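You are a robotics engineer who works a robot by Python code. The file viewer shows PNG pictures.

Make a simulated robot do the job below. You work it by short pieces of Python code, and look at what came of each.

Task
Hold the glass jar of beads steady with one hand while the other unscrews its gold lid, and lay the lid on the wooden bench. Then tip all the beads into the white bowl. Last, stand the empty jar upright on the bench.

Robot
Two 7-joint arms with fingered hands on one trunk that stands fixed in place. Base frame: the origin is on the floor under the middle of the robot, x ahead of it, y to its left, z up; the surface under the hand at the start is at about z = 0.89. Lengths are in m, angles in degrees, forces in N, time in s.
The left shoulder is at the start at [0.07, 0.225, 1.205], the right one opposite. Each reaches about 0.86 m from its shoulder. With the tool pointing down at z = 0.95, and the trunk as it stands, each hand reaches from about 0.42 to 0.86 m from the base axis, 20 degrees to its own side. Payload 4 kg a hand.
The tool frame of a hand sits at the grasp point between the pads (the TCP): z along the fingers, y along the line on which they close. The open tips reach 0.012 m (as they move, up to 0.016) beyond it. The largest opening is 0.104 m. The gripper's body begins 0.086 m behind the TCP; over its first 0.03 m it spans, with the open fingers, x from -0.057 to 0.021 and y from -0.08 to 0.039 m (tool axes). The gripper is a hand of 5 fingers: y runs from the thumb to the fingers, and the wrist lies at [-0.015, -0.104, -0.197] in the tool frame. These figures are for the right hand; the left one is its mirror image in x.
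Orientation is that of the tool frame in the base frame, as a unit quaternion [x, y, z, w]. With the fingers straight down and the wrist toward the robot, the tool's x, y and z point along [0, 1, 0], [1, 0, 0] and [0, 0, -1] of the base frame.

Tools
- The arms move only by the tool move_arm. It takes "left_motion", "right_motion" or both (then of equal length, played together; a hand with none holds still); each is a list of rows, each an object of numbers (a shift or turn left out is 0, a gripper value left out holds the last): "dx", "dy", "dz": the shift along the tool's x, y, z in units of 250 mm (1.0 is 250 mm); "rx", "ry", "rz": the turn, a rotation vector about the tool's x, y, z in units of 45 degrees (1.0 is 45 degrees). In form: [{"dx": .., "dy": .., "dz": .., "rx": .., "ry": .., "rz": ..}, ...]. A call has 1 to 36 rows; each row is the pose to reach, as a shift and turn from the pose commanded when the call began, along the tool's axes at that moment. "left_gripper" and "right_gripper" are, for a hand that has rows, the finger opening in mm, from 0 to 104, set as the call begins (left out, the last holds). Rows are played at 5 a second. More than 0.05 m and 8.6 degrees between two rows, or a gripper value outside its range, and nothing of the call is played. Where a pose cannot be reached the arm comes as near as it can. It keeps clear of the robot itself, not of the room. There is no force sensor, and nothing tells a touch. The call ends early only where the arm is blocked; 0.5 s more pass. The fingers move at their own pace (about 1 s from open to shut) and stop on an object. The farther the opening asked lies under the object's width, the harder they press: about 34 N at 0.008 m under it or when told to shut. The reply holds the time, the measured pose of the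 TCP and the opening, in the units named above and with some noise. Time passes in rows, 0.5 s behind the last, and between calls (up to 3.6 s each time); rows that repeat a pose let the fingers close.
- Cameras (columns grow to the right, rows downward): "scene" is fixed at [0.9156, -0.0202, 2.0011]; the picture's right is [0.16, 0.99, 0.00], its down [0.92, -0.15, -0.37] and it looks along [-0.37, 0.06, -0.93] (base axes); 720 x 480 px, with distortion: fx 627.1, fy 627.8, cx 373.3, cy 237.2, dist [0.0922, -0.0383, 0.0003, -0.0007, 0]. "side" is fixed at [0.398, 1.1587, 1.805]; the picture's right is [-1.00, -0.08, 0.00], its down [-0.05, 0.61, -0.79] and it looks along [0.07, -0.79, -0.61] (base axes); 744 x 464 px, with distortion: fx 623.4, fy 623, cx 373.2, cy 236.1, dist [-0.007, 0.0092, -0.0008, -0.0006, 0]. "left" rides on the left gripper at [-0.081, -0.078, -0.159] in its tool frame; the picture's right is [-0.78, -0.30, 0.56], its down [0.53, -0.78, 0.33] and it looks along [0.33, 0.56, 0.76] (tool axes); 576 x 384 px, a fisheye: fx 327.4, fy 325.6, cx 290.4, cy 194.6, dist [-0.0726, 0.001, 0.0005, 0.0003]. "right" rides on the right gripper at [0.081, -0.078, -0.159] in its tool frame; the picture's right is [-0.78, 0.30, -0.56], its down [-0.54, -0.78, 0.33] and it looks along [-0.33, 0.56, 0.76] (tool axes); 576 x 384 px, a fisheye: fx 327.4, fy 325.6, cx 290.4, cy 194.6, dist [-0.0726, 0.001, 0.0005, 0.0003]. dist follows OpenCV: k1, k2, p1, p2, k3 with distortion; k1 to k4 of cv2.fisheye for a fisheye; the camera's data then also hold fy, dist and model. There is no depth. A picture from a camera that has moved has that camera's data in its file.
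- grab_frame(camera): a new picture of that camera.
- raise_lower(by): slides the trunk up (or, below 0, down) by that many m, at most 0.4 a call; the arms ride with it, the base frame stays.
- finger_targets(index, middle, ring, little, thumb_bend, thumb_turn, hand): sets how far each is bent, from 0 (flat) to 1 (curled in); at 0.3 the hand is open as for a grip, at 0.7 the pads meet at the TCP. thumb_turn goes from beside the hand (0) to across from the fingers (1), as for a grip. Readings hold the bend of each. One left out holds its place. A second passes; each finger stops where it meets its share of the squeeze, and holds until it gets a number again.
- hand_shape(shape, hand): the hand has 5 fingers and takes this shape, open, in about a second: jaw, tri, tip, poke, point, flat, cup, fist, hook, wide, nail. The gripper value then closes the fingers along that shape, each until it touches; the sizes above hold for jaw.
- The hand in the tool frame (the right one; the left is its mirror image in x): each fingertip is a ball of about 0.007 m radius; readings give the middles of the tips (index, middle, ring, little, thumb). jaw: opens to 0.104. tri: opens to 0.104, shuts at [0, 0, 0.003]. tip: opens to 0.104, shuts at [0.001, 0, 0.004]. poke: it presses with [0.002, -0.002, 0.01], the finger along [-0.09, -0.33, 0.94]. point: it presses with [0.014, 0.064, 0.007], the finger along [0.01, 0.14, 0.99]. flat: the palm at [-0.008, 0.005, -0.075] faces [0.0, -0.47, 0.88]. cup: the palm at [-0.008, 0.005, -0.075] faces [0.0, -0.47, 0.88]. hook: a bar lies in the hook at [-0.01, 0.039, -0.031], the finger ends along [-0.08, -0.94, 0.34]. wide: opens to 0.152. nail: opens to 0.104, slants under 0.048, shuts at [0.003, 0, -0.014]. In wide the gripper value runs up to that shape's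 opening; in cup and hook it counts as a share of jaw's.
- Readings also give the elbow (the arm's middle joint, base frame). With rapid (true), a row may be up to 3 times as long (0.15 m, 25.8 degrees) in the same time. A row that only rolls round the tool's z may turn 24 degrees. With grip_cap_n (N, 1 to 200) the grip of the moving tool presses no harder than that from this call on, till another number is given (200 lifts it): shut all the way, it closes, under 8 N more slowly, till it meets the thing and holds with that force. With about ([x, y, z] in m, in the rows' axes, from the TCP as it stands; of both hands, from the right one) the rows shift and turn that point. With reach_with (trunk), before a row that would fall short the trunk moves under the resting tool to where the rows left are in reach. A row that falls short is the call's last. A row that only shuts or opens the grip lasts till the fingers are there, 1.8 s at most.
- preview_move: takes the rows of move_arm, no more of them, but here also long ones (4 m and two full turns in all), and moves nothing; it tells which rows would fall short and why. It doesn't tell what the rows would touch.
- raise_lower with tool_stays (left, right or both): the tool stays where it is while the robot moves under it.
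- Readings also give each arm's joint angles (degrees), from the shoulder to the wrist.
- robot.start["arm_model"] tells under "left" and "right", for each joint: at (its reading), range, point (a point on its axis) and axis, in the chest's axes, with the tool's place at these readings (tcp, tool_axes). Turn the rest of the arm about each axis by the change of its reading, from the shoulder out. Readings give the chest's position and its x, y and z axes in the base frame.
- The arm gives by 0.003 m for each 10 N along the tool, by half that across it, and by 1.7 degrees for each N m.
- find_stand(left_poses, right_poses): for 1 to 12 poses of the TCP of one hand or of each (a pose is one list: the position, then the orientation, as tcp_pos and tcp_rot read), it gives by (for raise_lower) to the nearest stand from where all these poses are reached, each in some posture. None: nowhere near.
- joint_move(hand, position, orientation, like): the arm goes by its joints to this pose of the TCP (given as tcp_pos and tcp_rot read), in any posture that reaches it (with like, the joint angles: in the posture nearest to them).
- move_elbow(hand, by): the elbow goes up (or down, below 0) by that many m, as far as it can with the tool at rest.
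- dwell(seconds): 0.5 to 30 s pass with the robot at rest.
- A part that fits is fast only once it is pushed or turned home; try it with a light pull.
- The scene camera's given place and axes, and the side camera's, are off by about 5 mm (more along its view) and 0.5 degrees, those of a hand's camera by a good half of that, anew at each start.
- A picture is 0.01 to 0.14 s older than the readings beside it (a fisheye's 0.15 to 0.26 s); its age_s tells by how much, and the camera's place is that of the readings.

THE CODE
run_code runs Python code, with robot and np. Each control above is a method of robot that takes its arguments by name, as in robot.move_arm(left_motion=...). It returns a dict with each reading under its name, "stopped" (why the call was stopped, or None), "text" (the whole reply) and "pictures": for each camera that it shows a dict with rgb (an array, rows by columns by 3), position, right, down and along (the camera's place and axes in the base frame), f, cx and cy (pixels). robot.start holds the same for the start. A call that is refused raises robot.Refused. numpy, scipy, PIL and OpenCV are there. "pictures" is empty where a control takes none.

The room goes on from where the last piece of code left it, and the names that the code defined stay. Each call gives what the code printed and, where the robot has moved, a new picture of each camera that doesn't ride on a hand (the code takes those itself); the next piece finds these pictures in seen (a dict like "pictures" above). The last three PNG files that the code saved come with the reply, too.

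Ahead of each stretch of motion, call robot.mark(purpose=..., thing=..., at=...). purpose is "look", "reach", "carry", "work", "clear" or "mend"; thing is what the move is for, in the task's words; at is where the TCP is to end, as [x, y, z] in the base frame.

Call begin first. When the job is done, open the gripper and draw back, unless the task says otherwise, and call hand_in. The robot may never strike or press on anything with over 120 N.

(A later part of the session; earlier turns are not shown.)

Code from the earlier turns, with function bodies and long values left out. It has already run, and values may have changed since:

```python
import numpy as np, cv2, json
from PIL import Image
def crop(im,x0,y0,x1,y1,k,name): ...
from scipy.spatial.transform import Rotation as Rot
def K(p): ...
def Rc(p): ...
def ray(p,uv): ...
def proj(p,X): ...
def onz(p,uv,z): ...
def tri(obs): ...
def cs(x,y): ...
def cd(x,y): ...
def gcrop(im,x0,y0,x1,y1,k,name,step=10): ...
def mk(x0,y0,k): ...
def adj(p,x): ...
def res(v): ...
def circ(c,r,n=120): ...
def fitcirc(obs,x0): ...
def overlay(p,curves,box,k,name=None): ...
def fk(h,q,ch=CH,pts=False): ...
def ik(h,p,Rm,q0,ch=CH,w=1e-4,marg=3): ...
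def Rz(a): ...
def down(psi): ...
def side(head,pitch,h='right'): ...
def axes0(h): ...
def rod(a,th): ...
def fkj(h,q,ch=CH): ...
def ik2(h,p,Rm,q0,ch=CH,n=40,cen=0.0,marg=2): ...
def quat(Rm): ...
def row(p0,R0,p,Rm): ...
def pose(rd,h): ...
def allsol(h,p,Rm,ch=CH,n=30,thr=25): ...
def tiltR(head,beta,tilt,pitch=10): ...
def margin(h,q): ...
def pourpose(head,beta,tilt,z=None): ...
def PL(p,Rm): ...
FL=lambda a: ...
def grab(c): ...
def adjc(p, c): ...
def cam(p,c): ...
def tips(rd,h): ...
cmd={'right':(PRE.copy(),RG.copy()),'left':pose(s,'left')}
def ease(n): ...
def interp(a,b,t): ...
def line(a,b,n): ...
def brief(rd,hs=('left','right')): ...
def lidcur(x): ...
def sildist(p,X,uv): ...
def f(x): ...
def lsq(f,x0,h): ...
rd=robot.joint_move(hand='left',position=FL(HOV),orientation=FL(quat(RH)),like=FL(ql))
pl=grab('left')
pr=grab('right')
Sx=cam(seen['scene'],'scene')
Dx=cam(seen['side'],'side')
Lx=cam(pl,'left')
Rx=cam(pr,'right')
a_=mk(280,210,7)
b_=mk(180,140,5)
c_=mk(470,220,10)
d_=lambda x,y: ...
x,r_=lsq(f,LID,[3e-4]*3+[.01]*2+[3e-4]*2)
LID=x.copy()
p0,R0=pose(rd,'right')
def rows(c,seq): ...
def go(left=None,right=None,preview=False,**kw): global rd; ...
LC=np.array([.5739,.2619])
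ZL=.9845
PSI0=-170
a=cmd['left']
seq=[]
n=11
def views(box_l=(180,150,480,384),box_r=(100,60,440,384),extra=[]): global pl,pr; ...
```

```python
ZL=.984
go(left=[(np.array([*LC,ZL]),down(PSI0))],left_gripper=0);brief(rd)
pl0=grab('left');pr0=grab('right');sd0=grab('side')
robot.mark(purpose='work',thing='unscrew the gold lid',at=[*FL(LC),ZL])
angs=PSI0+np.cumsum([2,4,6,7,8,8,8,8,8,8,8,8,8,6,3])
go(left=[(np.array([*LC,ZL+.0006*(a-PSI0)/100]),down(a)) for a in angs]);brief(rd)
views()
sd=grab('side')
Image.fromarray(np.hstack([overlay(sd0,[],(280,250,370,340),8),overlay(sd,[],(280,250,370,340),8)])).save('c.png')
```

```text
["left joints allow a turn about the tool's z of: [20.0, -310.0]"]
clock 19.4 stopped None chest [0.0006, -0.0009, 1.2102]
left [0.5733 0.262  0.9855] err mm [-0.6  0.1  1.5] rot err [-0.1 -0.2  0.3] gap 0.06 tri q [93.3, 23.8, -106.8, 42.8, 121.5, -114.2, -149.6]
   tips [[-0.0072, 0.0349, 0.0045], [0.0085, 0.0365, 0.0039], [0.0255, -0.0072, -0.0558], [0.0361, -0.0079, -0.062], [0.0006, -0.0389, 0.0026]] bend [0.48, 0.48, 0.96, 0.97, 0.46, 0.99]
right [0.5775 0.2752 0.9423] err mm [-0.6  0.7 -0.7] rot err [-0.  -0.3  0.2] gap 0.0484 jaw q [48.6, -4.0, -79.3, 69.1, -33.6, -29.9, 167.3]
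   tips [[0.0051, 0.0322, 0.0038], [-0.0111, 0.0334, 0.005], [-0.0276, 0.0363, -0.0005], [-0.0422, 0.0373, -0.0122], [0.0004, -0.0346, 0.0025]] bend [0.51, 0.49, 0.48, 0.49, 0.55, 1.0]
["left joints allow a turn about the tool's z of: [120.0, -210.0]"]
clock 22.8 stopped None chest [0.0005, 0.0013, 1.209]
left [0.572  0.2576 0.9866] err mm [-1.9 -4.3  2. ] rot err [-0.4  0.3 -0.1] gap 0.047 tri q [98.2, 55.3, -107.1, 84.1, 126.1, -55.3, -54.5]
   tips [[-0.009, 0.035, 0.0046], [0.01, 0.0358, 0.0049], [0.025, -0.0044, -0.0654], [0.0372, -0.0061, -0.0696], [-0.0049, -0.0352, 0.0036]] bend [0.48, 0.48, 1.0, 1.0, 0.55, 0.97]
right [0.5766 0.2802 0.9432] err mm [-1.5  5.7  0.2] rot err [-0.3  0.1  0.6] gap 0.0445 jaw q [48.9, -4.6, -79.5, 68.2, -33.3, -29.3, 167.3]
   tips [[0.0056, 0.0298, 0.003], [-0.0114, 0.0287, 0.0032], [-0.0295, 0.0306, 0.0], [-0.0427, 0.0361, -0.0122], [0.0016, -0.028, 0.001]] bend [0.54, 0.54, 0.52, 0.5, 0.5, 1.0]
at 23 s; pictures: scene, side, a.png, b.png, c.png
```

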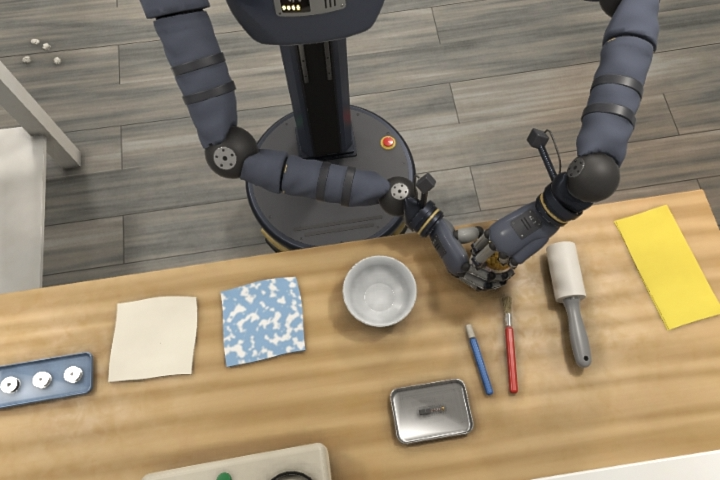

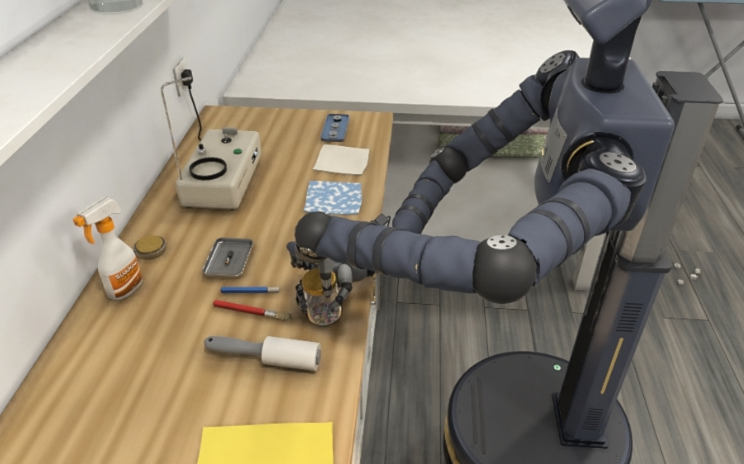

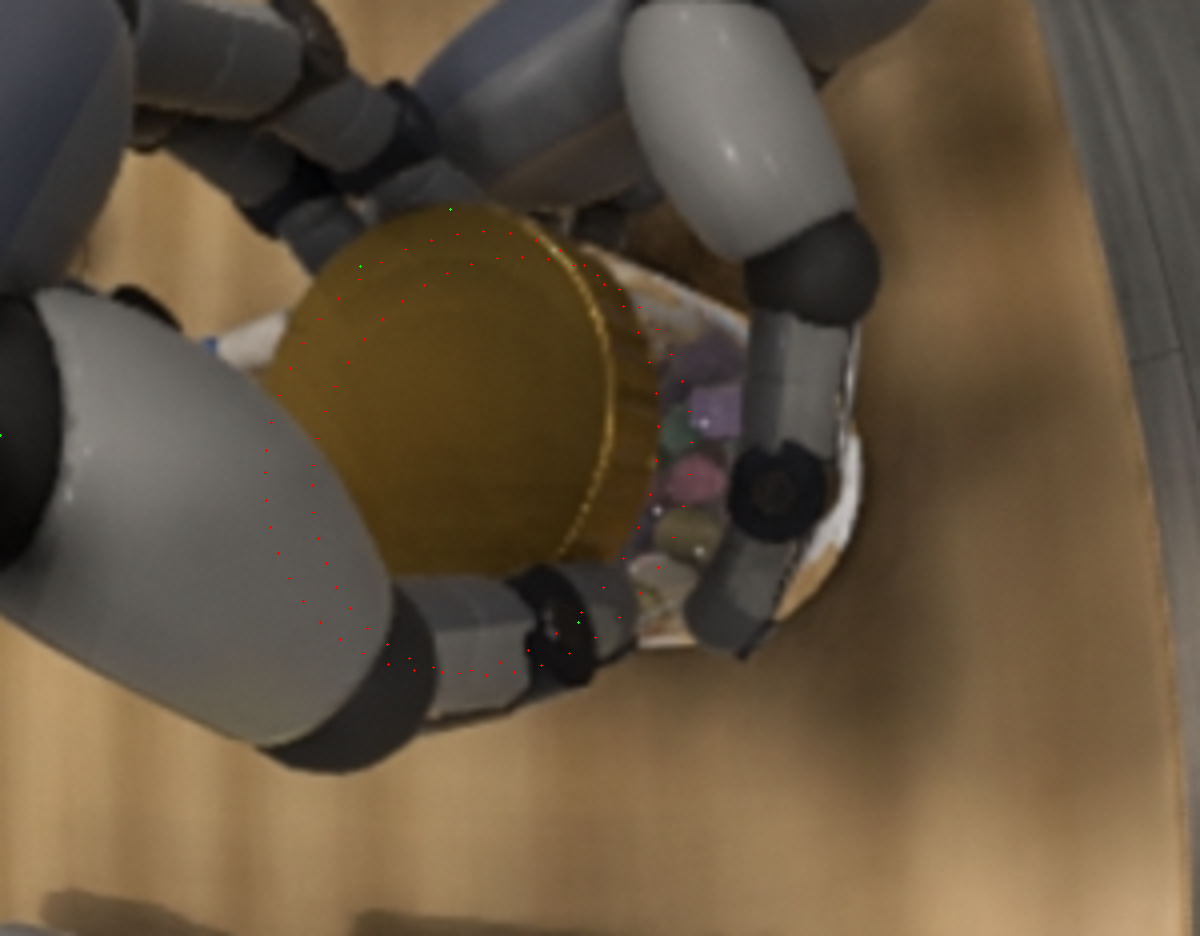

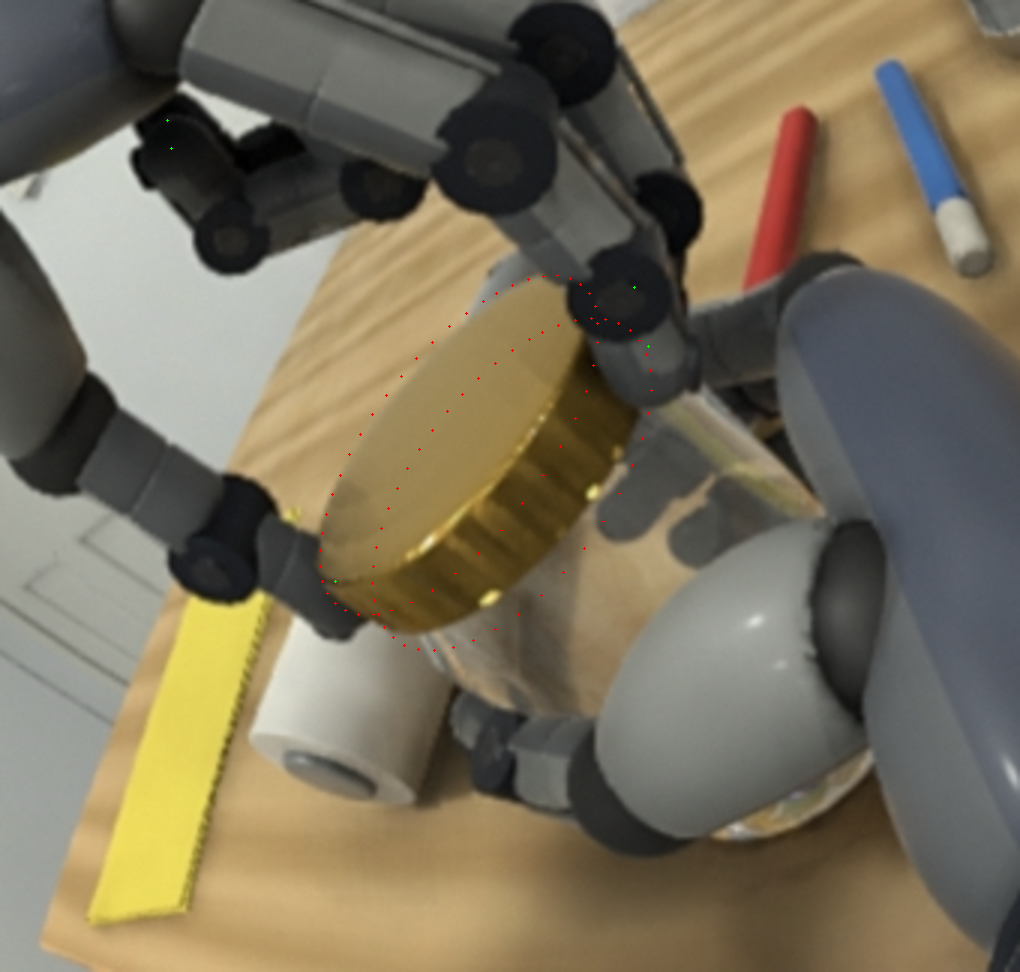

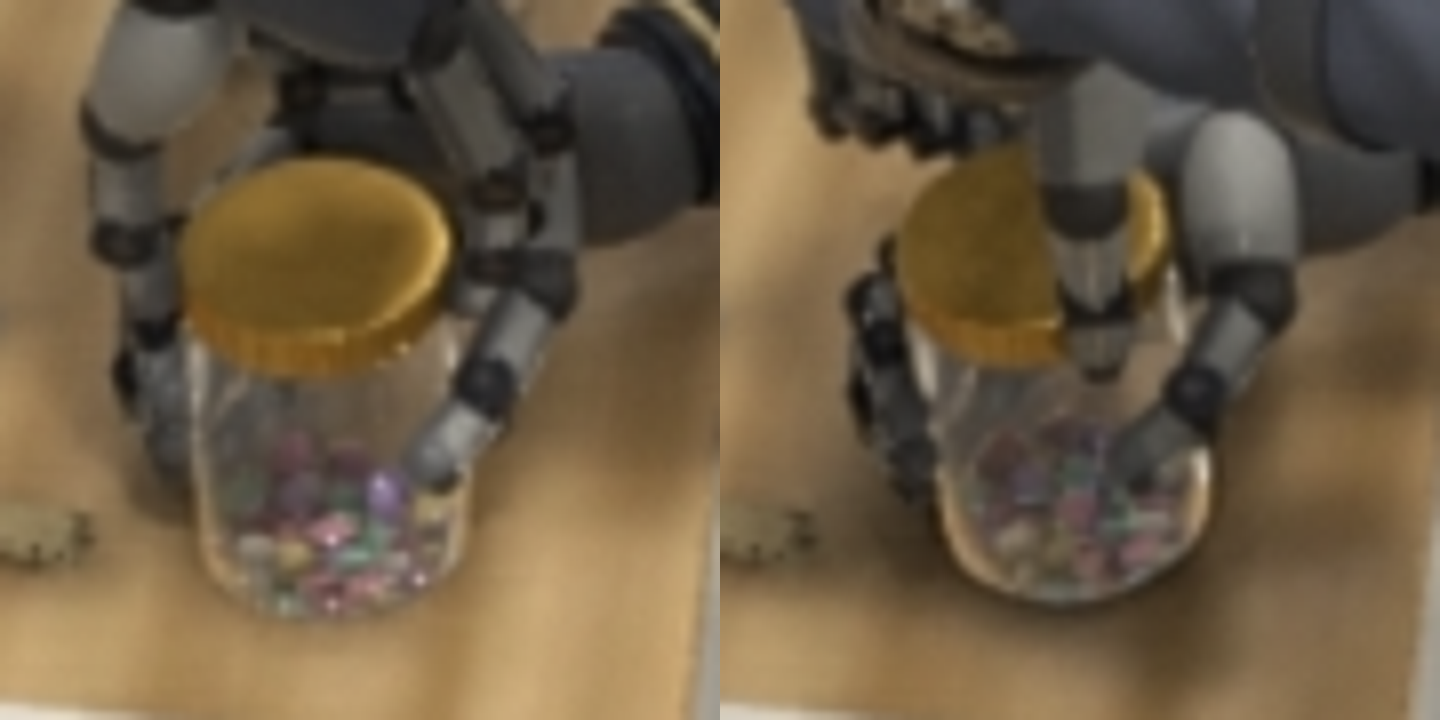

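```python
Sx=cam(seen['scene'],'scene');Dx=cam(sd,'side');Lx=cam(pl,'left');Rx=cam(pr,'right')
gcrop(Lx['rgb'],230,180,420,340,6,'a.png',10);gcrop(Rx['rgb'],185,130,405,360,5,'b.png',10)
a=overlay(Sx,[],(450,215,535,298),10);b=overlay(Dx,[],(288,255,358,338),10);Image.fromarray(np.hstack([a,b])).save('c.png')
```

```text
at 23 s; pictures: a.png, b.png, c.png
```

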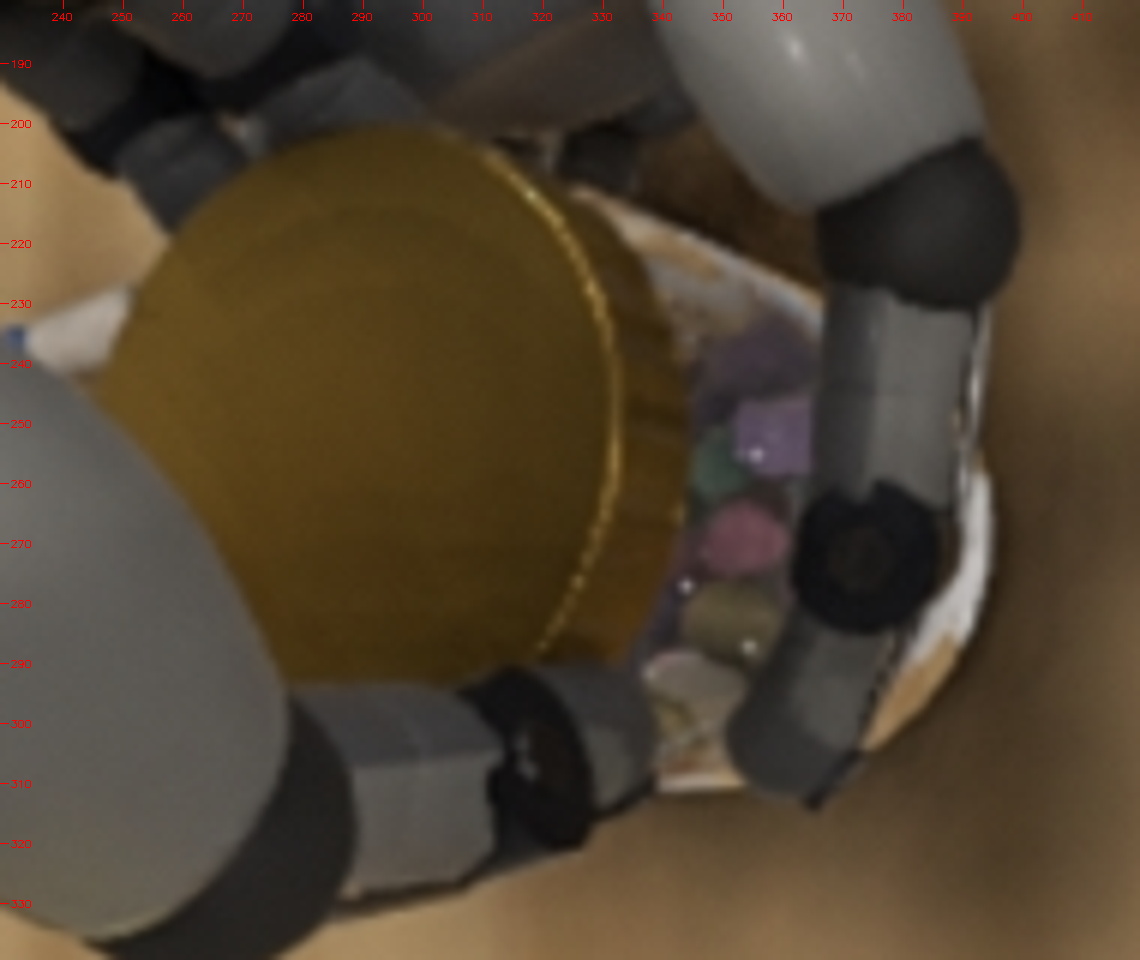

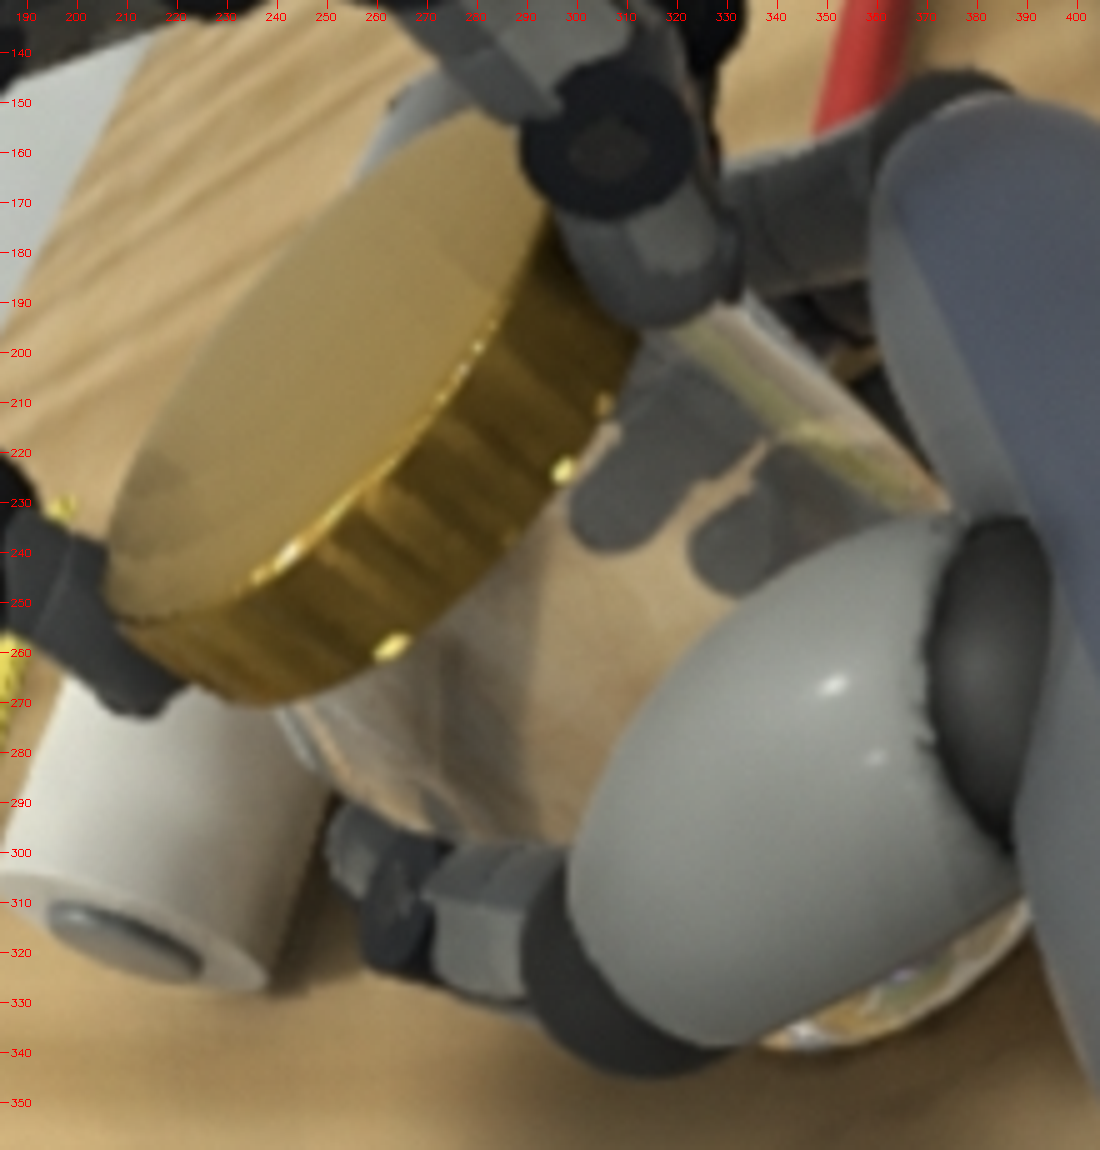

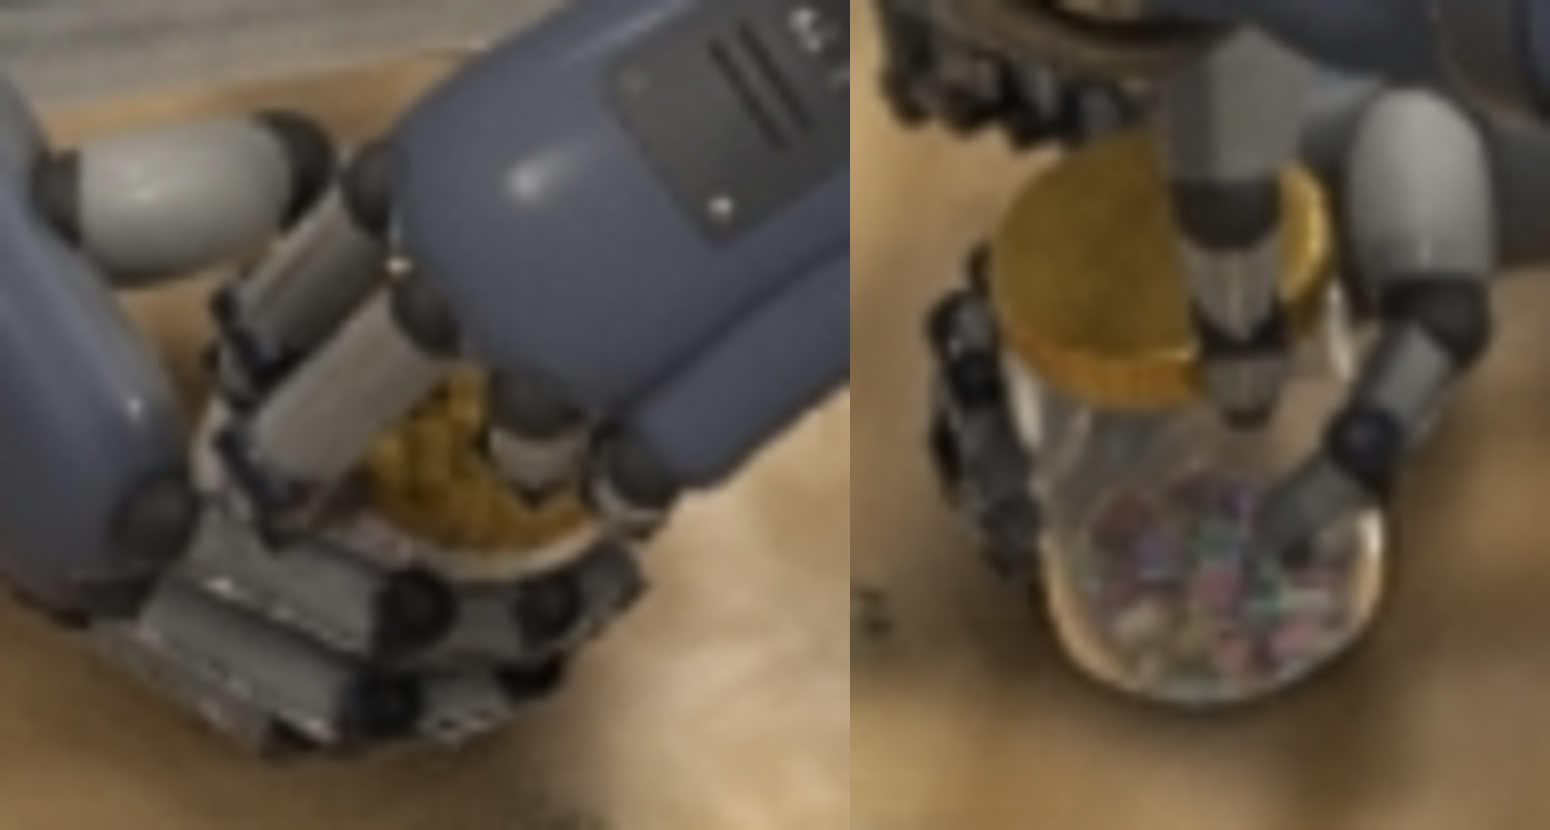

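```python
RL=.0330;HL=.0143;HJ=.0975
def jarmodel(x,rb=.0352):
    c=x[:3];Rm=Rot.from_rotvec([x[3],x[4],0]).as_matrix();t=np.linspace(0,2*np.pi,180);ring=np.c_[np.cos(t),np.sin(t),0*t]
    T=lambda r,z:(ring*r-[0,0,z])@Rm.T+c
    up=x[5] if len(x)>5 else 0
    return [T(RL-.0015,0),T(RL,.0015),T(RL,HL)],[T(rb,.034+up),T(rb,HJ-.006+up),T(rb-.0015,HJ-.002+up),T(rb-.005,HJ+up)]
a_=mk(230,180,6);b_=mk(185,130,5);d_=lambda x,y:mk(288,255,10)(x-850,y)
lidobs=[(Lx,[a_(390,124),a_(250,165),a_(130,305),a_(620,250),a_(692,440),a_(655,610)],.6),
(Rx,[b_(440,130),b_(230,340),b_(106,570),b_(260,707),b_(470,590),b_(620,400),b_(160,665)],.5),
(Dx,[d_(992,265),d_(1140,410),d_(1333,240),d_(1060,172)],1)]
rimobs=[(Lx,[a_(617,420),a_(545,205),a_(570,600)]),(Rx,[b_(350,500),b_(480,345),b_(255,580)])]
botobs=[(Lx,[a_(996,540),a_(950,670),a_(880,745)],.6),(Rx,[b_(820,1050),b_(930,1010),b_(1020,925)],.5),(Dx,[d_(1210,708),d_(1075,660),d_(1355,640),d_(1043,560),d_(1383,550)],1)]
def f(x):
    lid,body=jarmodel(x);X=np.vstack(lid);Y=np.vstack(body)
    return np.concatenate([sildist(p,X,uv)*w for p,uv,w in lidobs]+[sildist(p,Y,uv)*w for p,uv,w in botobs]+[.4*sildist(p,(lid[0]+lid[1])/2,uv) for p,uv in rimobs])
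x,r_=lsq(f,[.574,.26,.99,0.05,0,0],[3e-4]*3+[.01]*2+[3e-4]);print(x,np.degrees(x[3:5]),np.round(r_,1))
JX=x.copy();ax=Rot.from_rotvec([x[3],x[4],0]).apply([0,0,1]);print('axis',ax,'bottom',x[:3]-ax*(HJ+x[5]),'lowest',jarmodel(x)[1][-1][:,2].min())
for h in('left','right'):
    p0,R0=pose(rd,h);print(h,'lid top in tool',R0.T@(x[:3]-p0),'axis',R0.T@ax,'mid',R0.T@(x[:3]-ax*.047-p0))
cur=[(c[::3],(255,0,0)) for c in jarmodel(x)[0][1:]]+[(c[::3],(0,255,255)) for c in jarmodel(x)[1][::2]]
overlay(Lx,cur,(230,180,420,340),5,'a.png');overlay(Rx,cur,(185,130,405,360),4,'b.png');overlay(Dx,cur,(288,255,358,338),10,'c.png')
```

```text
[ 0.5759  0.2581  0.9899 -0.041   0.0704  0.002 ] [-2.3504  4.0355] [-0.8 -1.7 -1.9  1.7  1.4  1.2  1.1  1.6 -1.1 -1.4 -0.2 -0.1 -2.9  0.3 -0.6 -0.5  1.5  0.5  0.9  0.8 -1.3 -0.1  1.3 -1.1 -0.7 -0.8  0.6  0.2  0.7  0.1  1.
 -0.5 -0.4 -0.8]
axis [0.0704 0.041  0.9967] bottom [0.5689 0.254  0.8907] lowest 0.8882809729867874
left lid top in tool [ 0.0038  0.0009 -0.0033] axis [ 0.0732 -0.0097 -0.9973] mid [0.0004 0.0013 0.0436]
right lid top in tool [ 0.042   0.0037 -0.0298] axis [ 0.9904  0.0606 -0.1244] mid [-0.0045  0.0008 -0.0239]
at 23 s; pictures: a.png, b.png, c.png
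```

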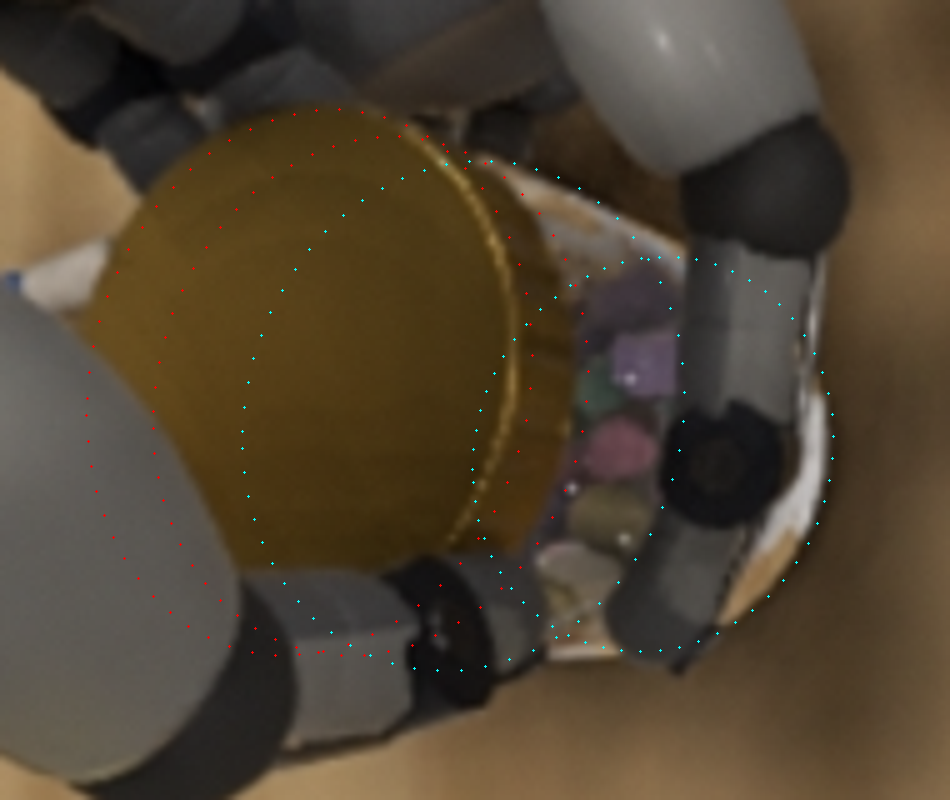

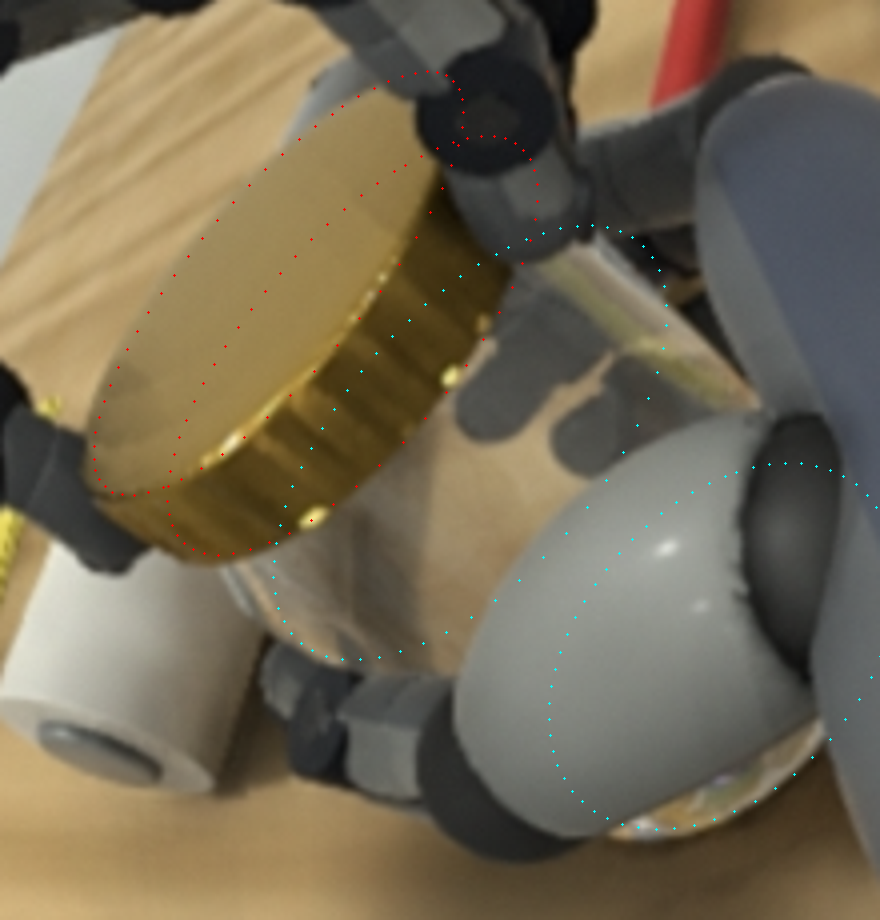

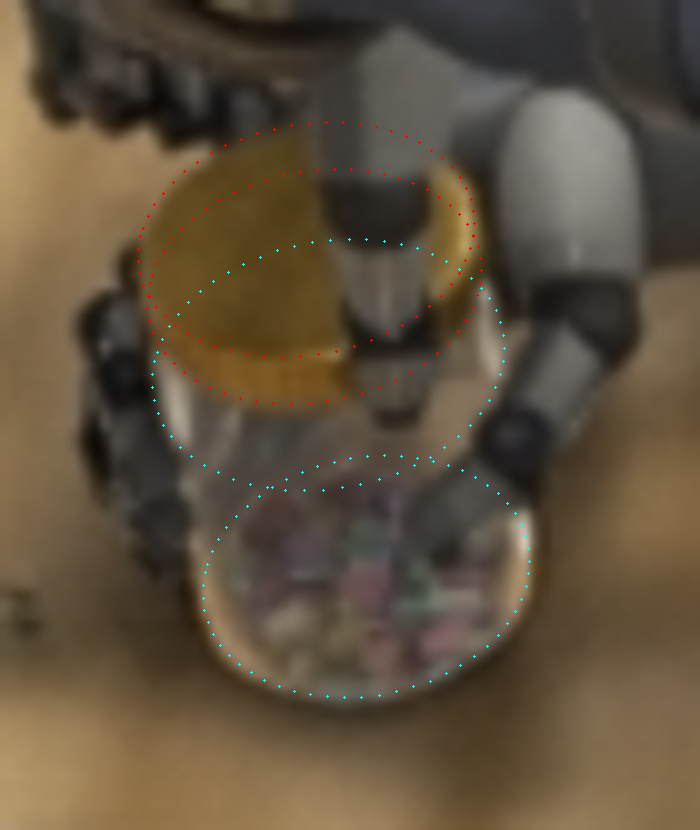

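```python
pR,RR=pose(rd,'right');pLm,RLm=pose(rd,'left')
ax=Rot.from_rotvec([JX[3],JX[4],0]).apply([0,0,1])
Q=Rot.from_rotvec(-.75*np.array([JX[3],JX[4],0])).as_matrix()
LC=np.array([.5755,.2590]);top=np.array([*LC,.9892])
tR=(top+Q@(pR-JX[:3])+[.0004,-.0007,0],Q@RR)
print('right target',tR[0],'from',cmd['right'][0])
off=np.array([.003,.0008,0])
def lpose(a,z): Rm=down(a);return np.array([*LC,z])-Rm@off,Rm
angs=-70+np.cumsum([1,2,4,6,8,8,8,8,8,8,8,8,8,6,4])
w=np.r_[ease(5),np.ones(len(angs)-5)]
d0=cmd['left'][0]-lpose(-70,.9852)[0]
Ls=[(lpose(a,.9852+.001*(a+70)/95)[0]+d0*(1-u),down(a)) for a,u in zip(angs,w)]
Rs=[interp(cmd['right'],tR,u) for u in w]
print(go(left=Ls,right=Rs,preview=True).split('\n')[0])
robot.mark(purpose='work',thing='unscrew the gold lid',at=FL(Ls[-1][0]))
go(left=Ls,right=Rs);brief(rd)
pl=grab('left');pr=grab('right');sd=grab('side')
Lx=cam(pl,'left');Rx=cam(pr,'right');Dx=cam(sd,'side')
xx=np.array([*top,0,0,.002]);cur=[(c[::3],(255,0,0)) for c in jarmodel(xx)[0][1:]]+[(c[::3],(0,255,255)) for c in jarmodel(xx)[1][::2]]
overlay(Lx,cur,(210,150,430,350),5,'a.png');overlay(Rx,cur,(165,110,405,360),4,'b.png');overlay(Dx,cur,(288,255,358,338),10,'c.png')
```

```text
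right target [0.579  0.2818 0.9433] from [0.5781 0.2745 0.943 ]
every row is in reach
["left joints allow a turn about the tool's z of: [220.0, -110.0]", "right joints allow a turn about the tool's z of: [130.0, 0.0]"]
clock 26.1 stopped None chest [0.0009, 0.0008, 1.2089]
left [0.5769 0.2555 0.985 ] err mm [ 0.9 -0.4 -1.2] rot err [0.1 0.2 0.1] gap 0.0465 tri q [111.0, 47.3, -121.8, 108.5, 59.5, -69.3, 94.8]
   tips [[-0.0082, 0.0314, 0.0037], [0.0095, 0.0349, 0.0038], [0.025, -0.0044, -0.0654], [0.0372, -0.0061, -0.0696], [-0.0024, -0.0365, 0.0027]] bend [0.51, 0.49, 1.0, 1.0, 0.55, 0.99]
right [0.5782 0.2843 0.9438] err mm [-0.8  2.5  0.5] rot err [-0.1 -0.   0.4] gap 0.0446 jaw q [46.1, -6.0, -76.5, 65.8, -43.5, -26.5, 171.8]
   tips [[0.0062, 0.0279, 0.003], [-0.0112, 0.0282, 0.003], [-0.0279, 0.0312, 0.0], [-0.0427, 0.0361, -0.0122], [-0.0006, -0.0284, 0.0007]] bend [0.54, 0.55, 0.52, 0.5, 0.5, 1.0]
at 26 s; pictures: scene, side, a.png, b.png, c.png
```

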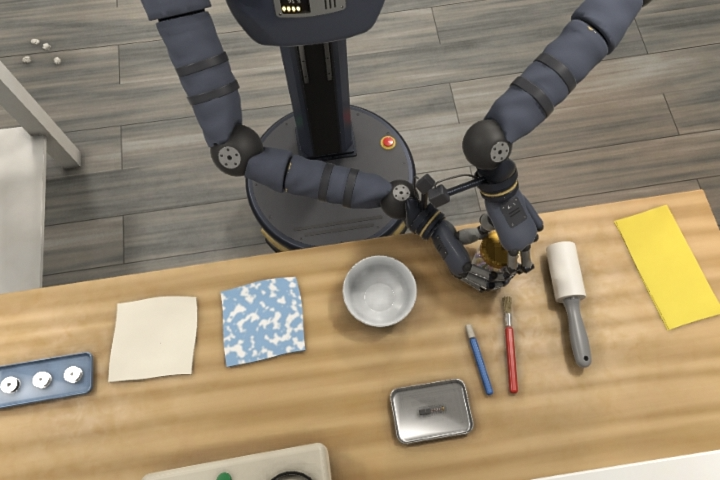

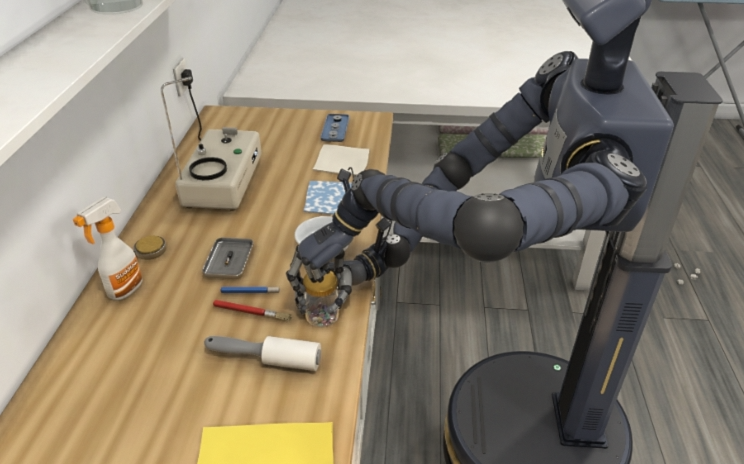

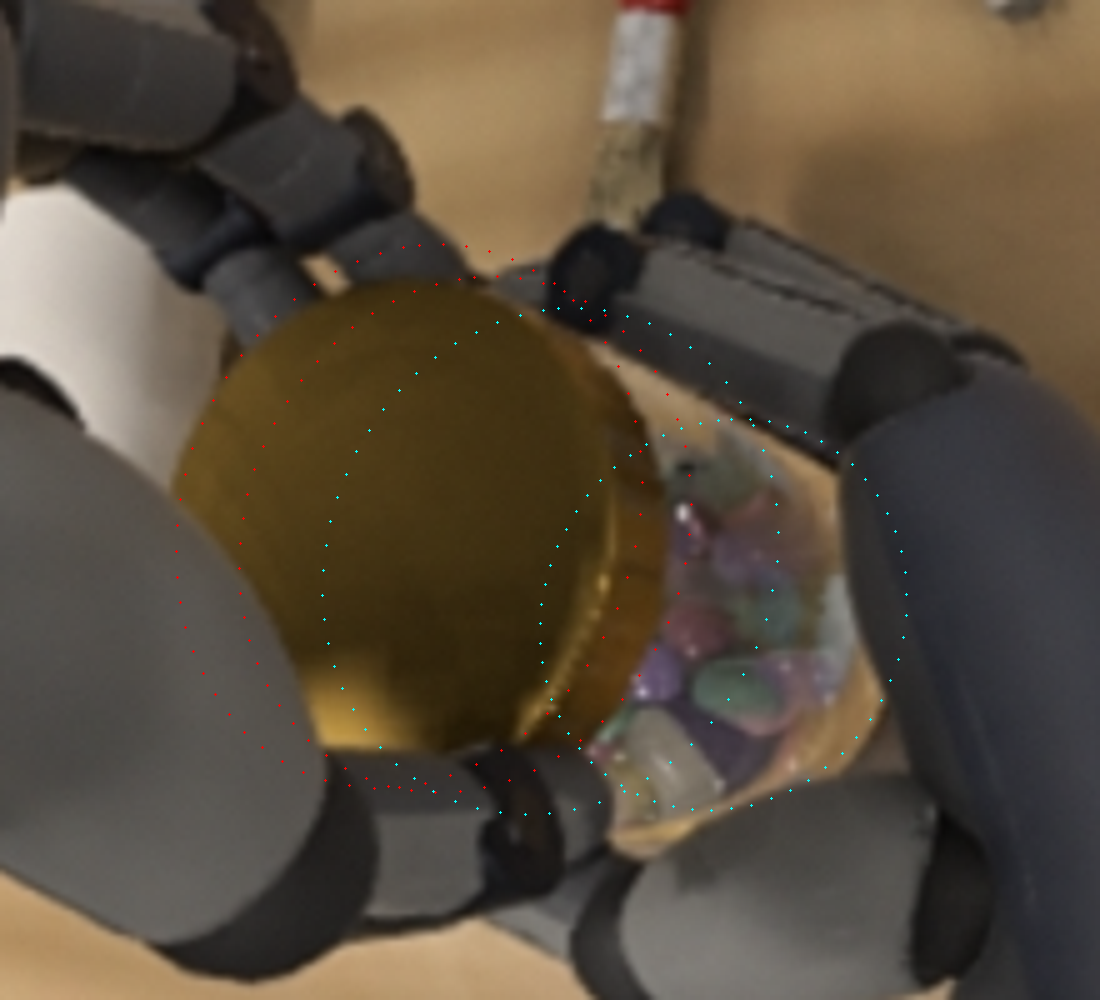

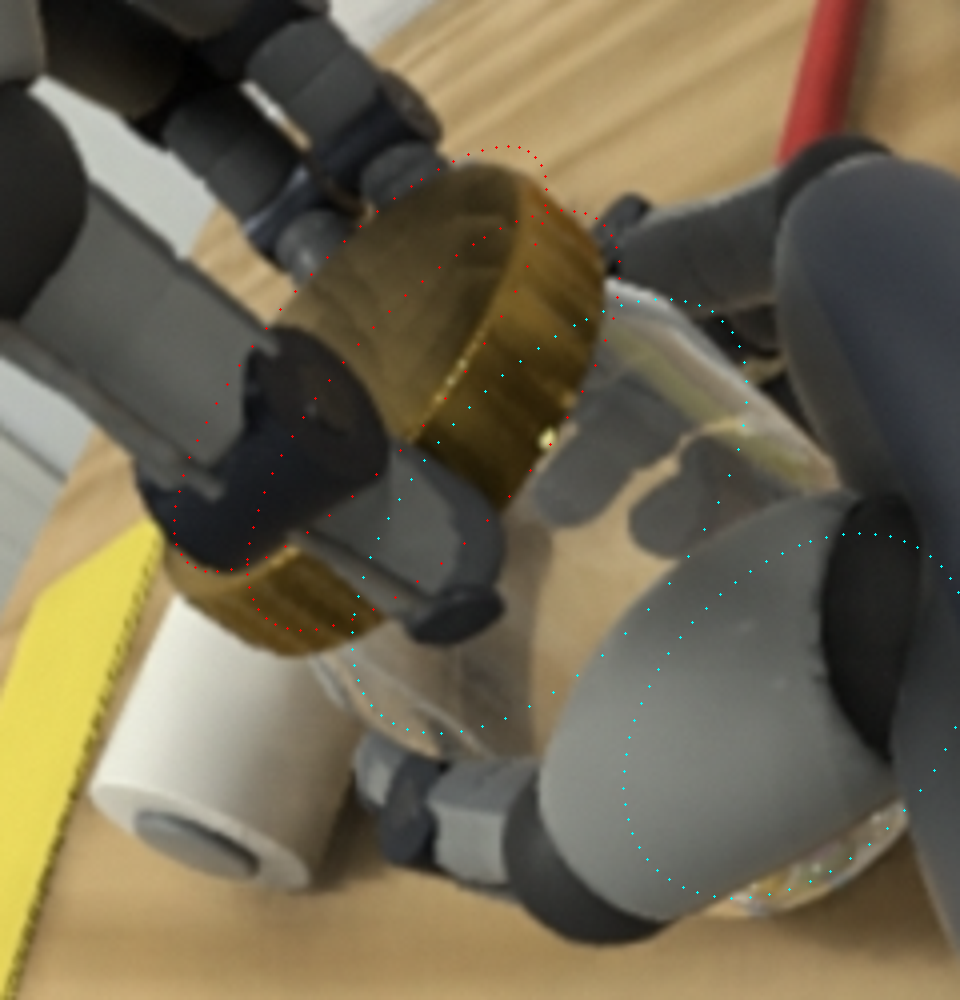

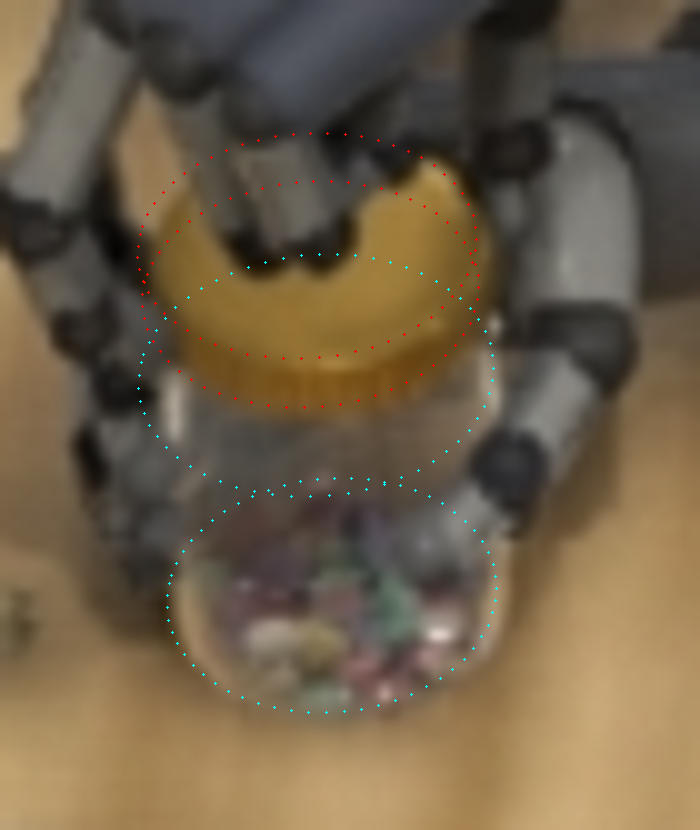

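```python
LC=np.array([.5732,.2594]);off=np.array([.005,-.0014,0])
angs=25+np.cumsum([2,4,6,8,8,8,8,8,8,8,8,8,8,8,7,5,3]);print(angs[-1])
w=np.r_[ease(4),np.ones(len(angs)-4)]
d0=cmd['left'][0]-lpose(25,.9862)[0]
Ls=[(lpose(a,.9862+.002*(a-25)/115)[0]+d0*(1-u),down(a)) for a,u in zip(angs,w)]
print(go(left=Ls,preview=True).split('\n')[0])
go(left=Ls);brief(rd)
def shots(xx,bl=(210,150,430,350),br=(145,90,405,360)):
    global pl,pr,sd,Lx,Rx,Dx
    pl=grab('left');pr=grab('right');sd=grab('side')
    Lx=cam(pl,'left');Rx=cam(pr,'right');Dx=cam(sd,'side')
    cur=[(c[::3],(255,0,0)) for c in jarmodel(xx)[0][1:]]+[(c[::3],(0,255,255)) for c in jarmodel(xx)[1][::2]]
    overlay(Lx,cur,bl,5,'a.png');overlay(Rx,cur,br,4,'b.png');overlay(Dx,cur,(288,255,358,338),10,'c.png')
shots(np.array([*LC,.9895,0,0,.002]))
```

```text
140
every row is in reach
["left joints allow a turn about the tool's z of: [330.0, 0.0]"]
clock 30.0 stopped None chest [0.0005, 0.0002, 1.2069]
left [0.5761 0.2624 0.988 ] err mm [ 0.8 -1.7 -0.2] rot err [ 0.1 -0.3  0.2] gap 0.0465 tri q [101.5, 21.0, -119.6, 58.7, 107.6, -111.2, 171.7]
   tips [[-0.0082, 0.0314, 0.0037], [0.0084, 0.035, 0.0039], [0.025, -0.0044, -0.0654], [0.0372, -0.0061, -0.0696], [-0.0003, -0.0367, 0.0025]] bend [0.51, 0.49, 1.0, 1.0, 0.55, 1.0]
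right [0.579  0.2809 0.9414] err mm [-0.  -0.9 -1.9] rot err [-0.1 -0.  -0.1] gap 0.044 jaw q [46.1, -5.9, -76.5, 66.1, -43.3, -26.9, 171.6]
   tips [[0.0065, 0.028, 0.0027], [-0.0108, 0.0268, 0.0031], [-0.0284, 0.0304, -0.0003], [-0.0426, 0.0354, -0.0119], [-0.0004, -0.0287, 0.0007]] bend [0.55, 0.55, 0.53, 0.5, 0.5, 1.0]
at 30 s; pictures: scene, side, a.png, b.png, c.png
```

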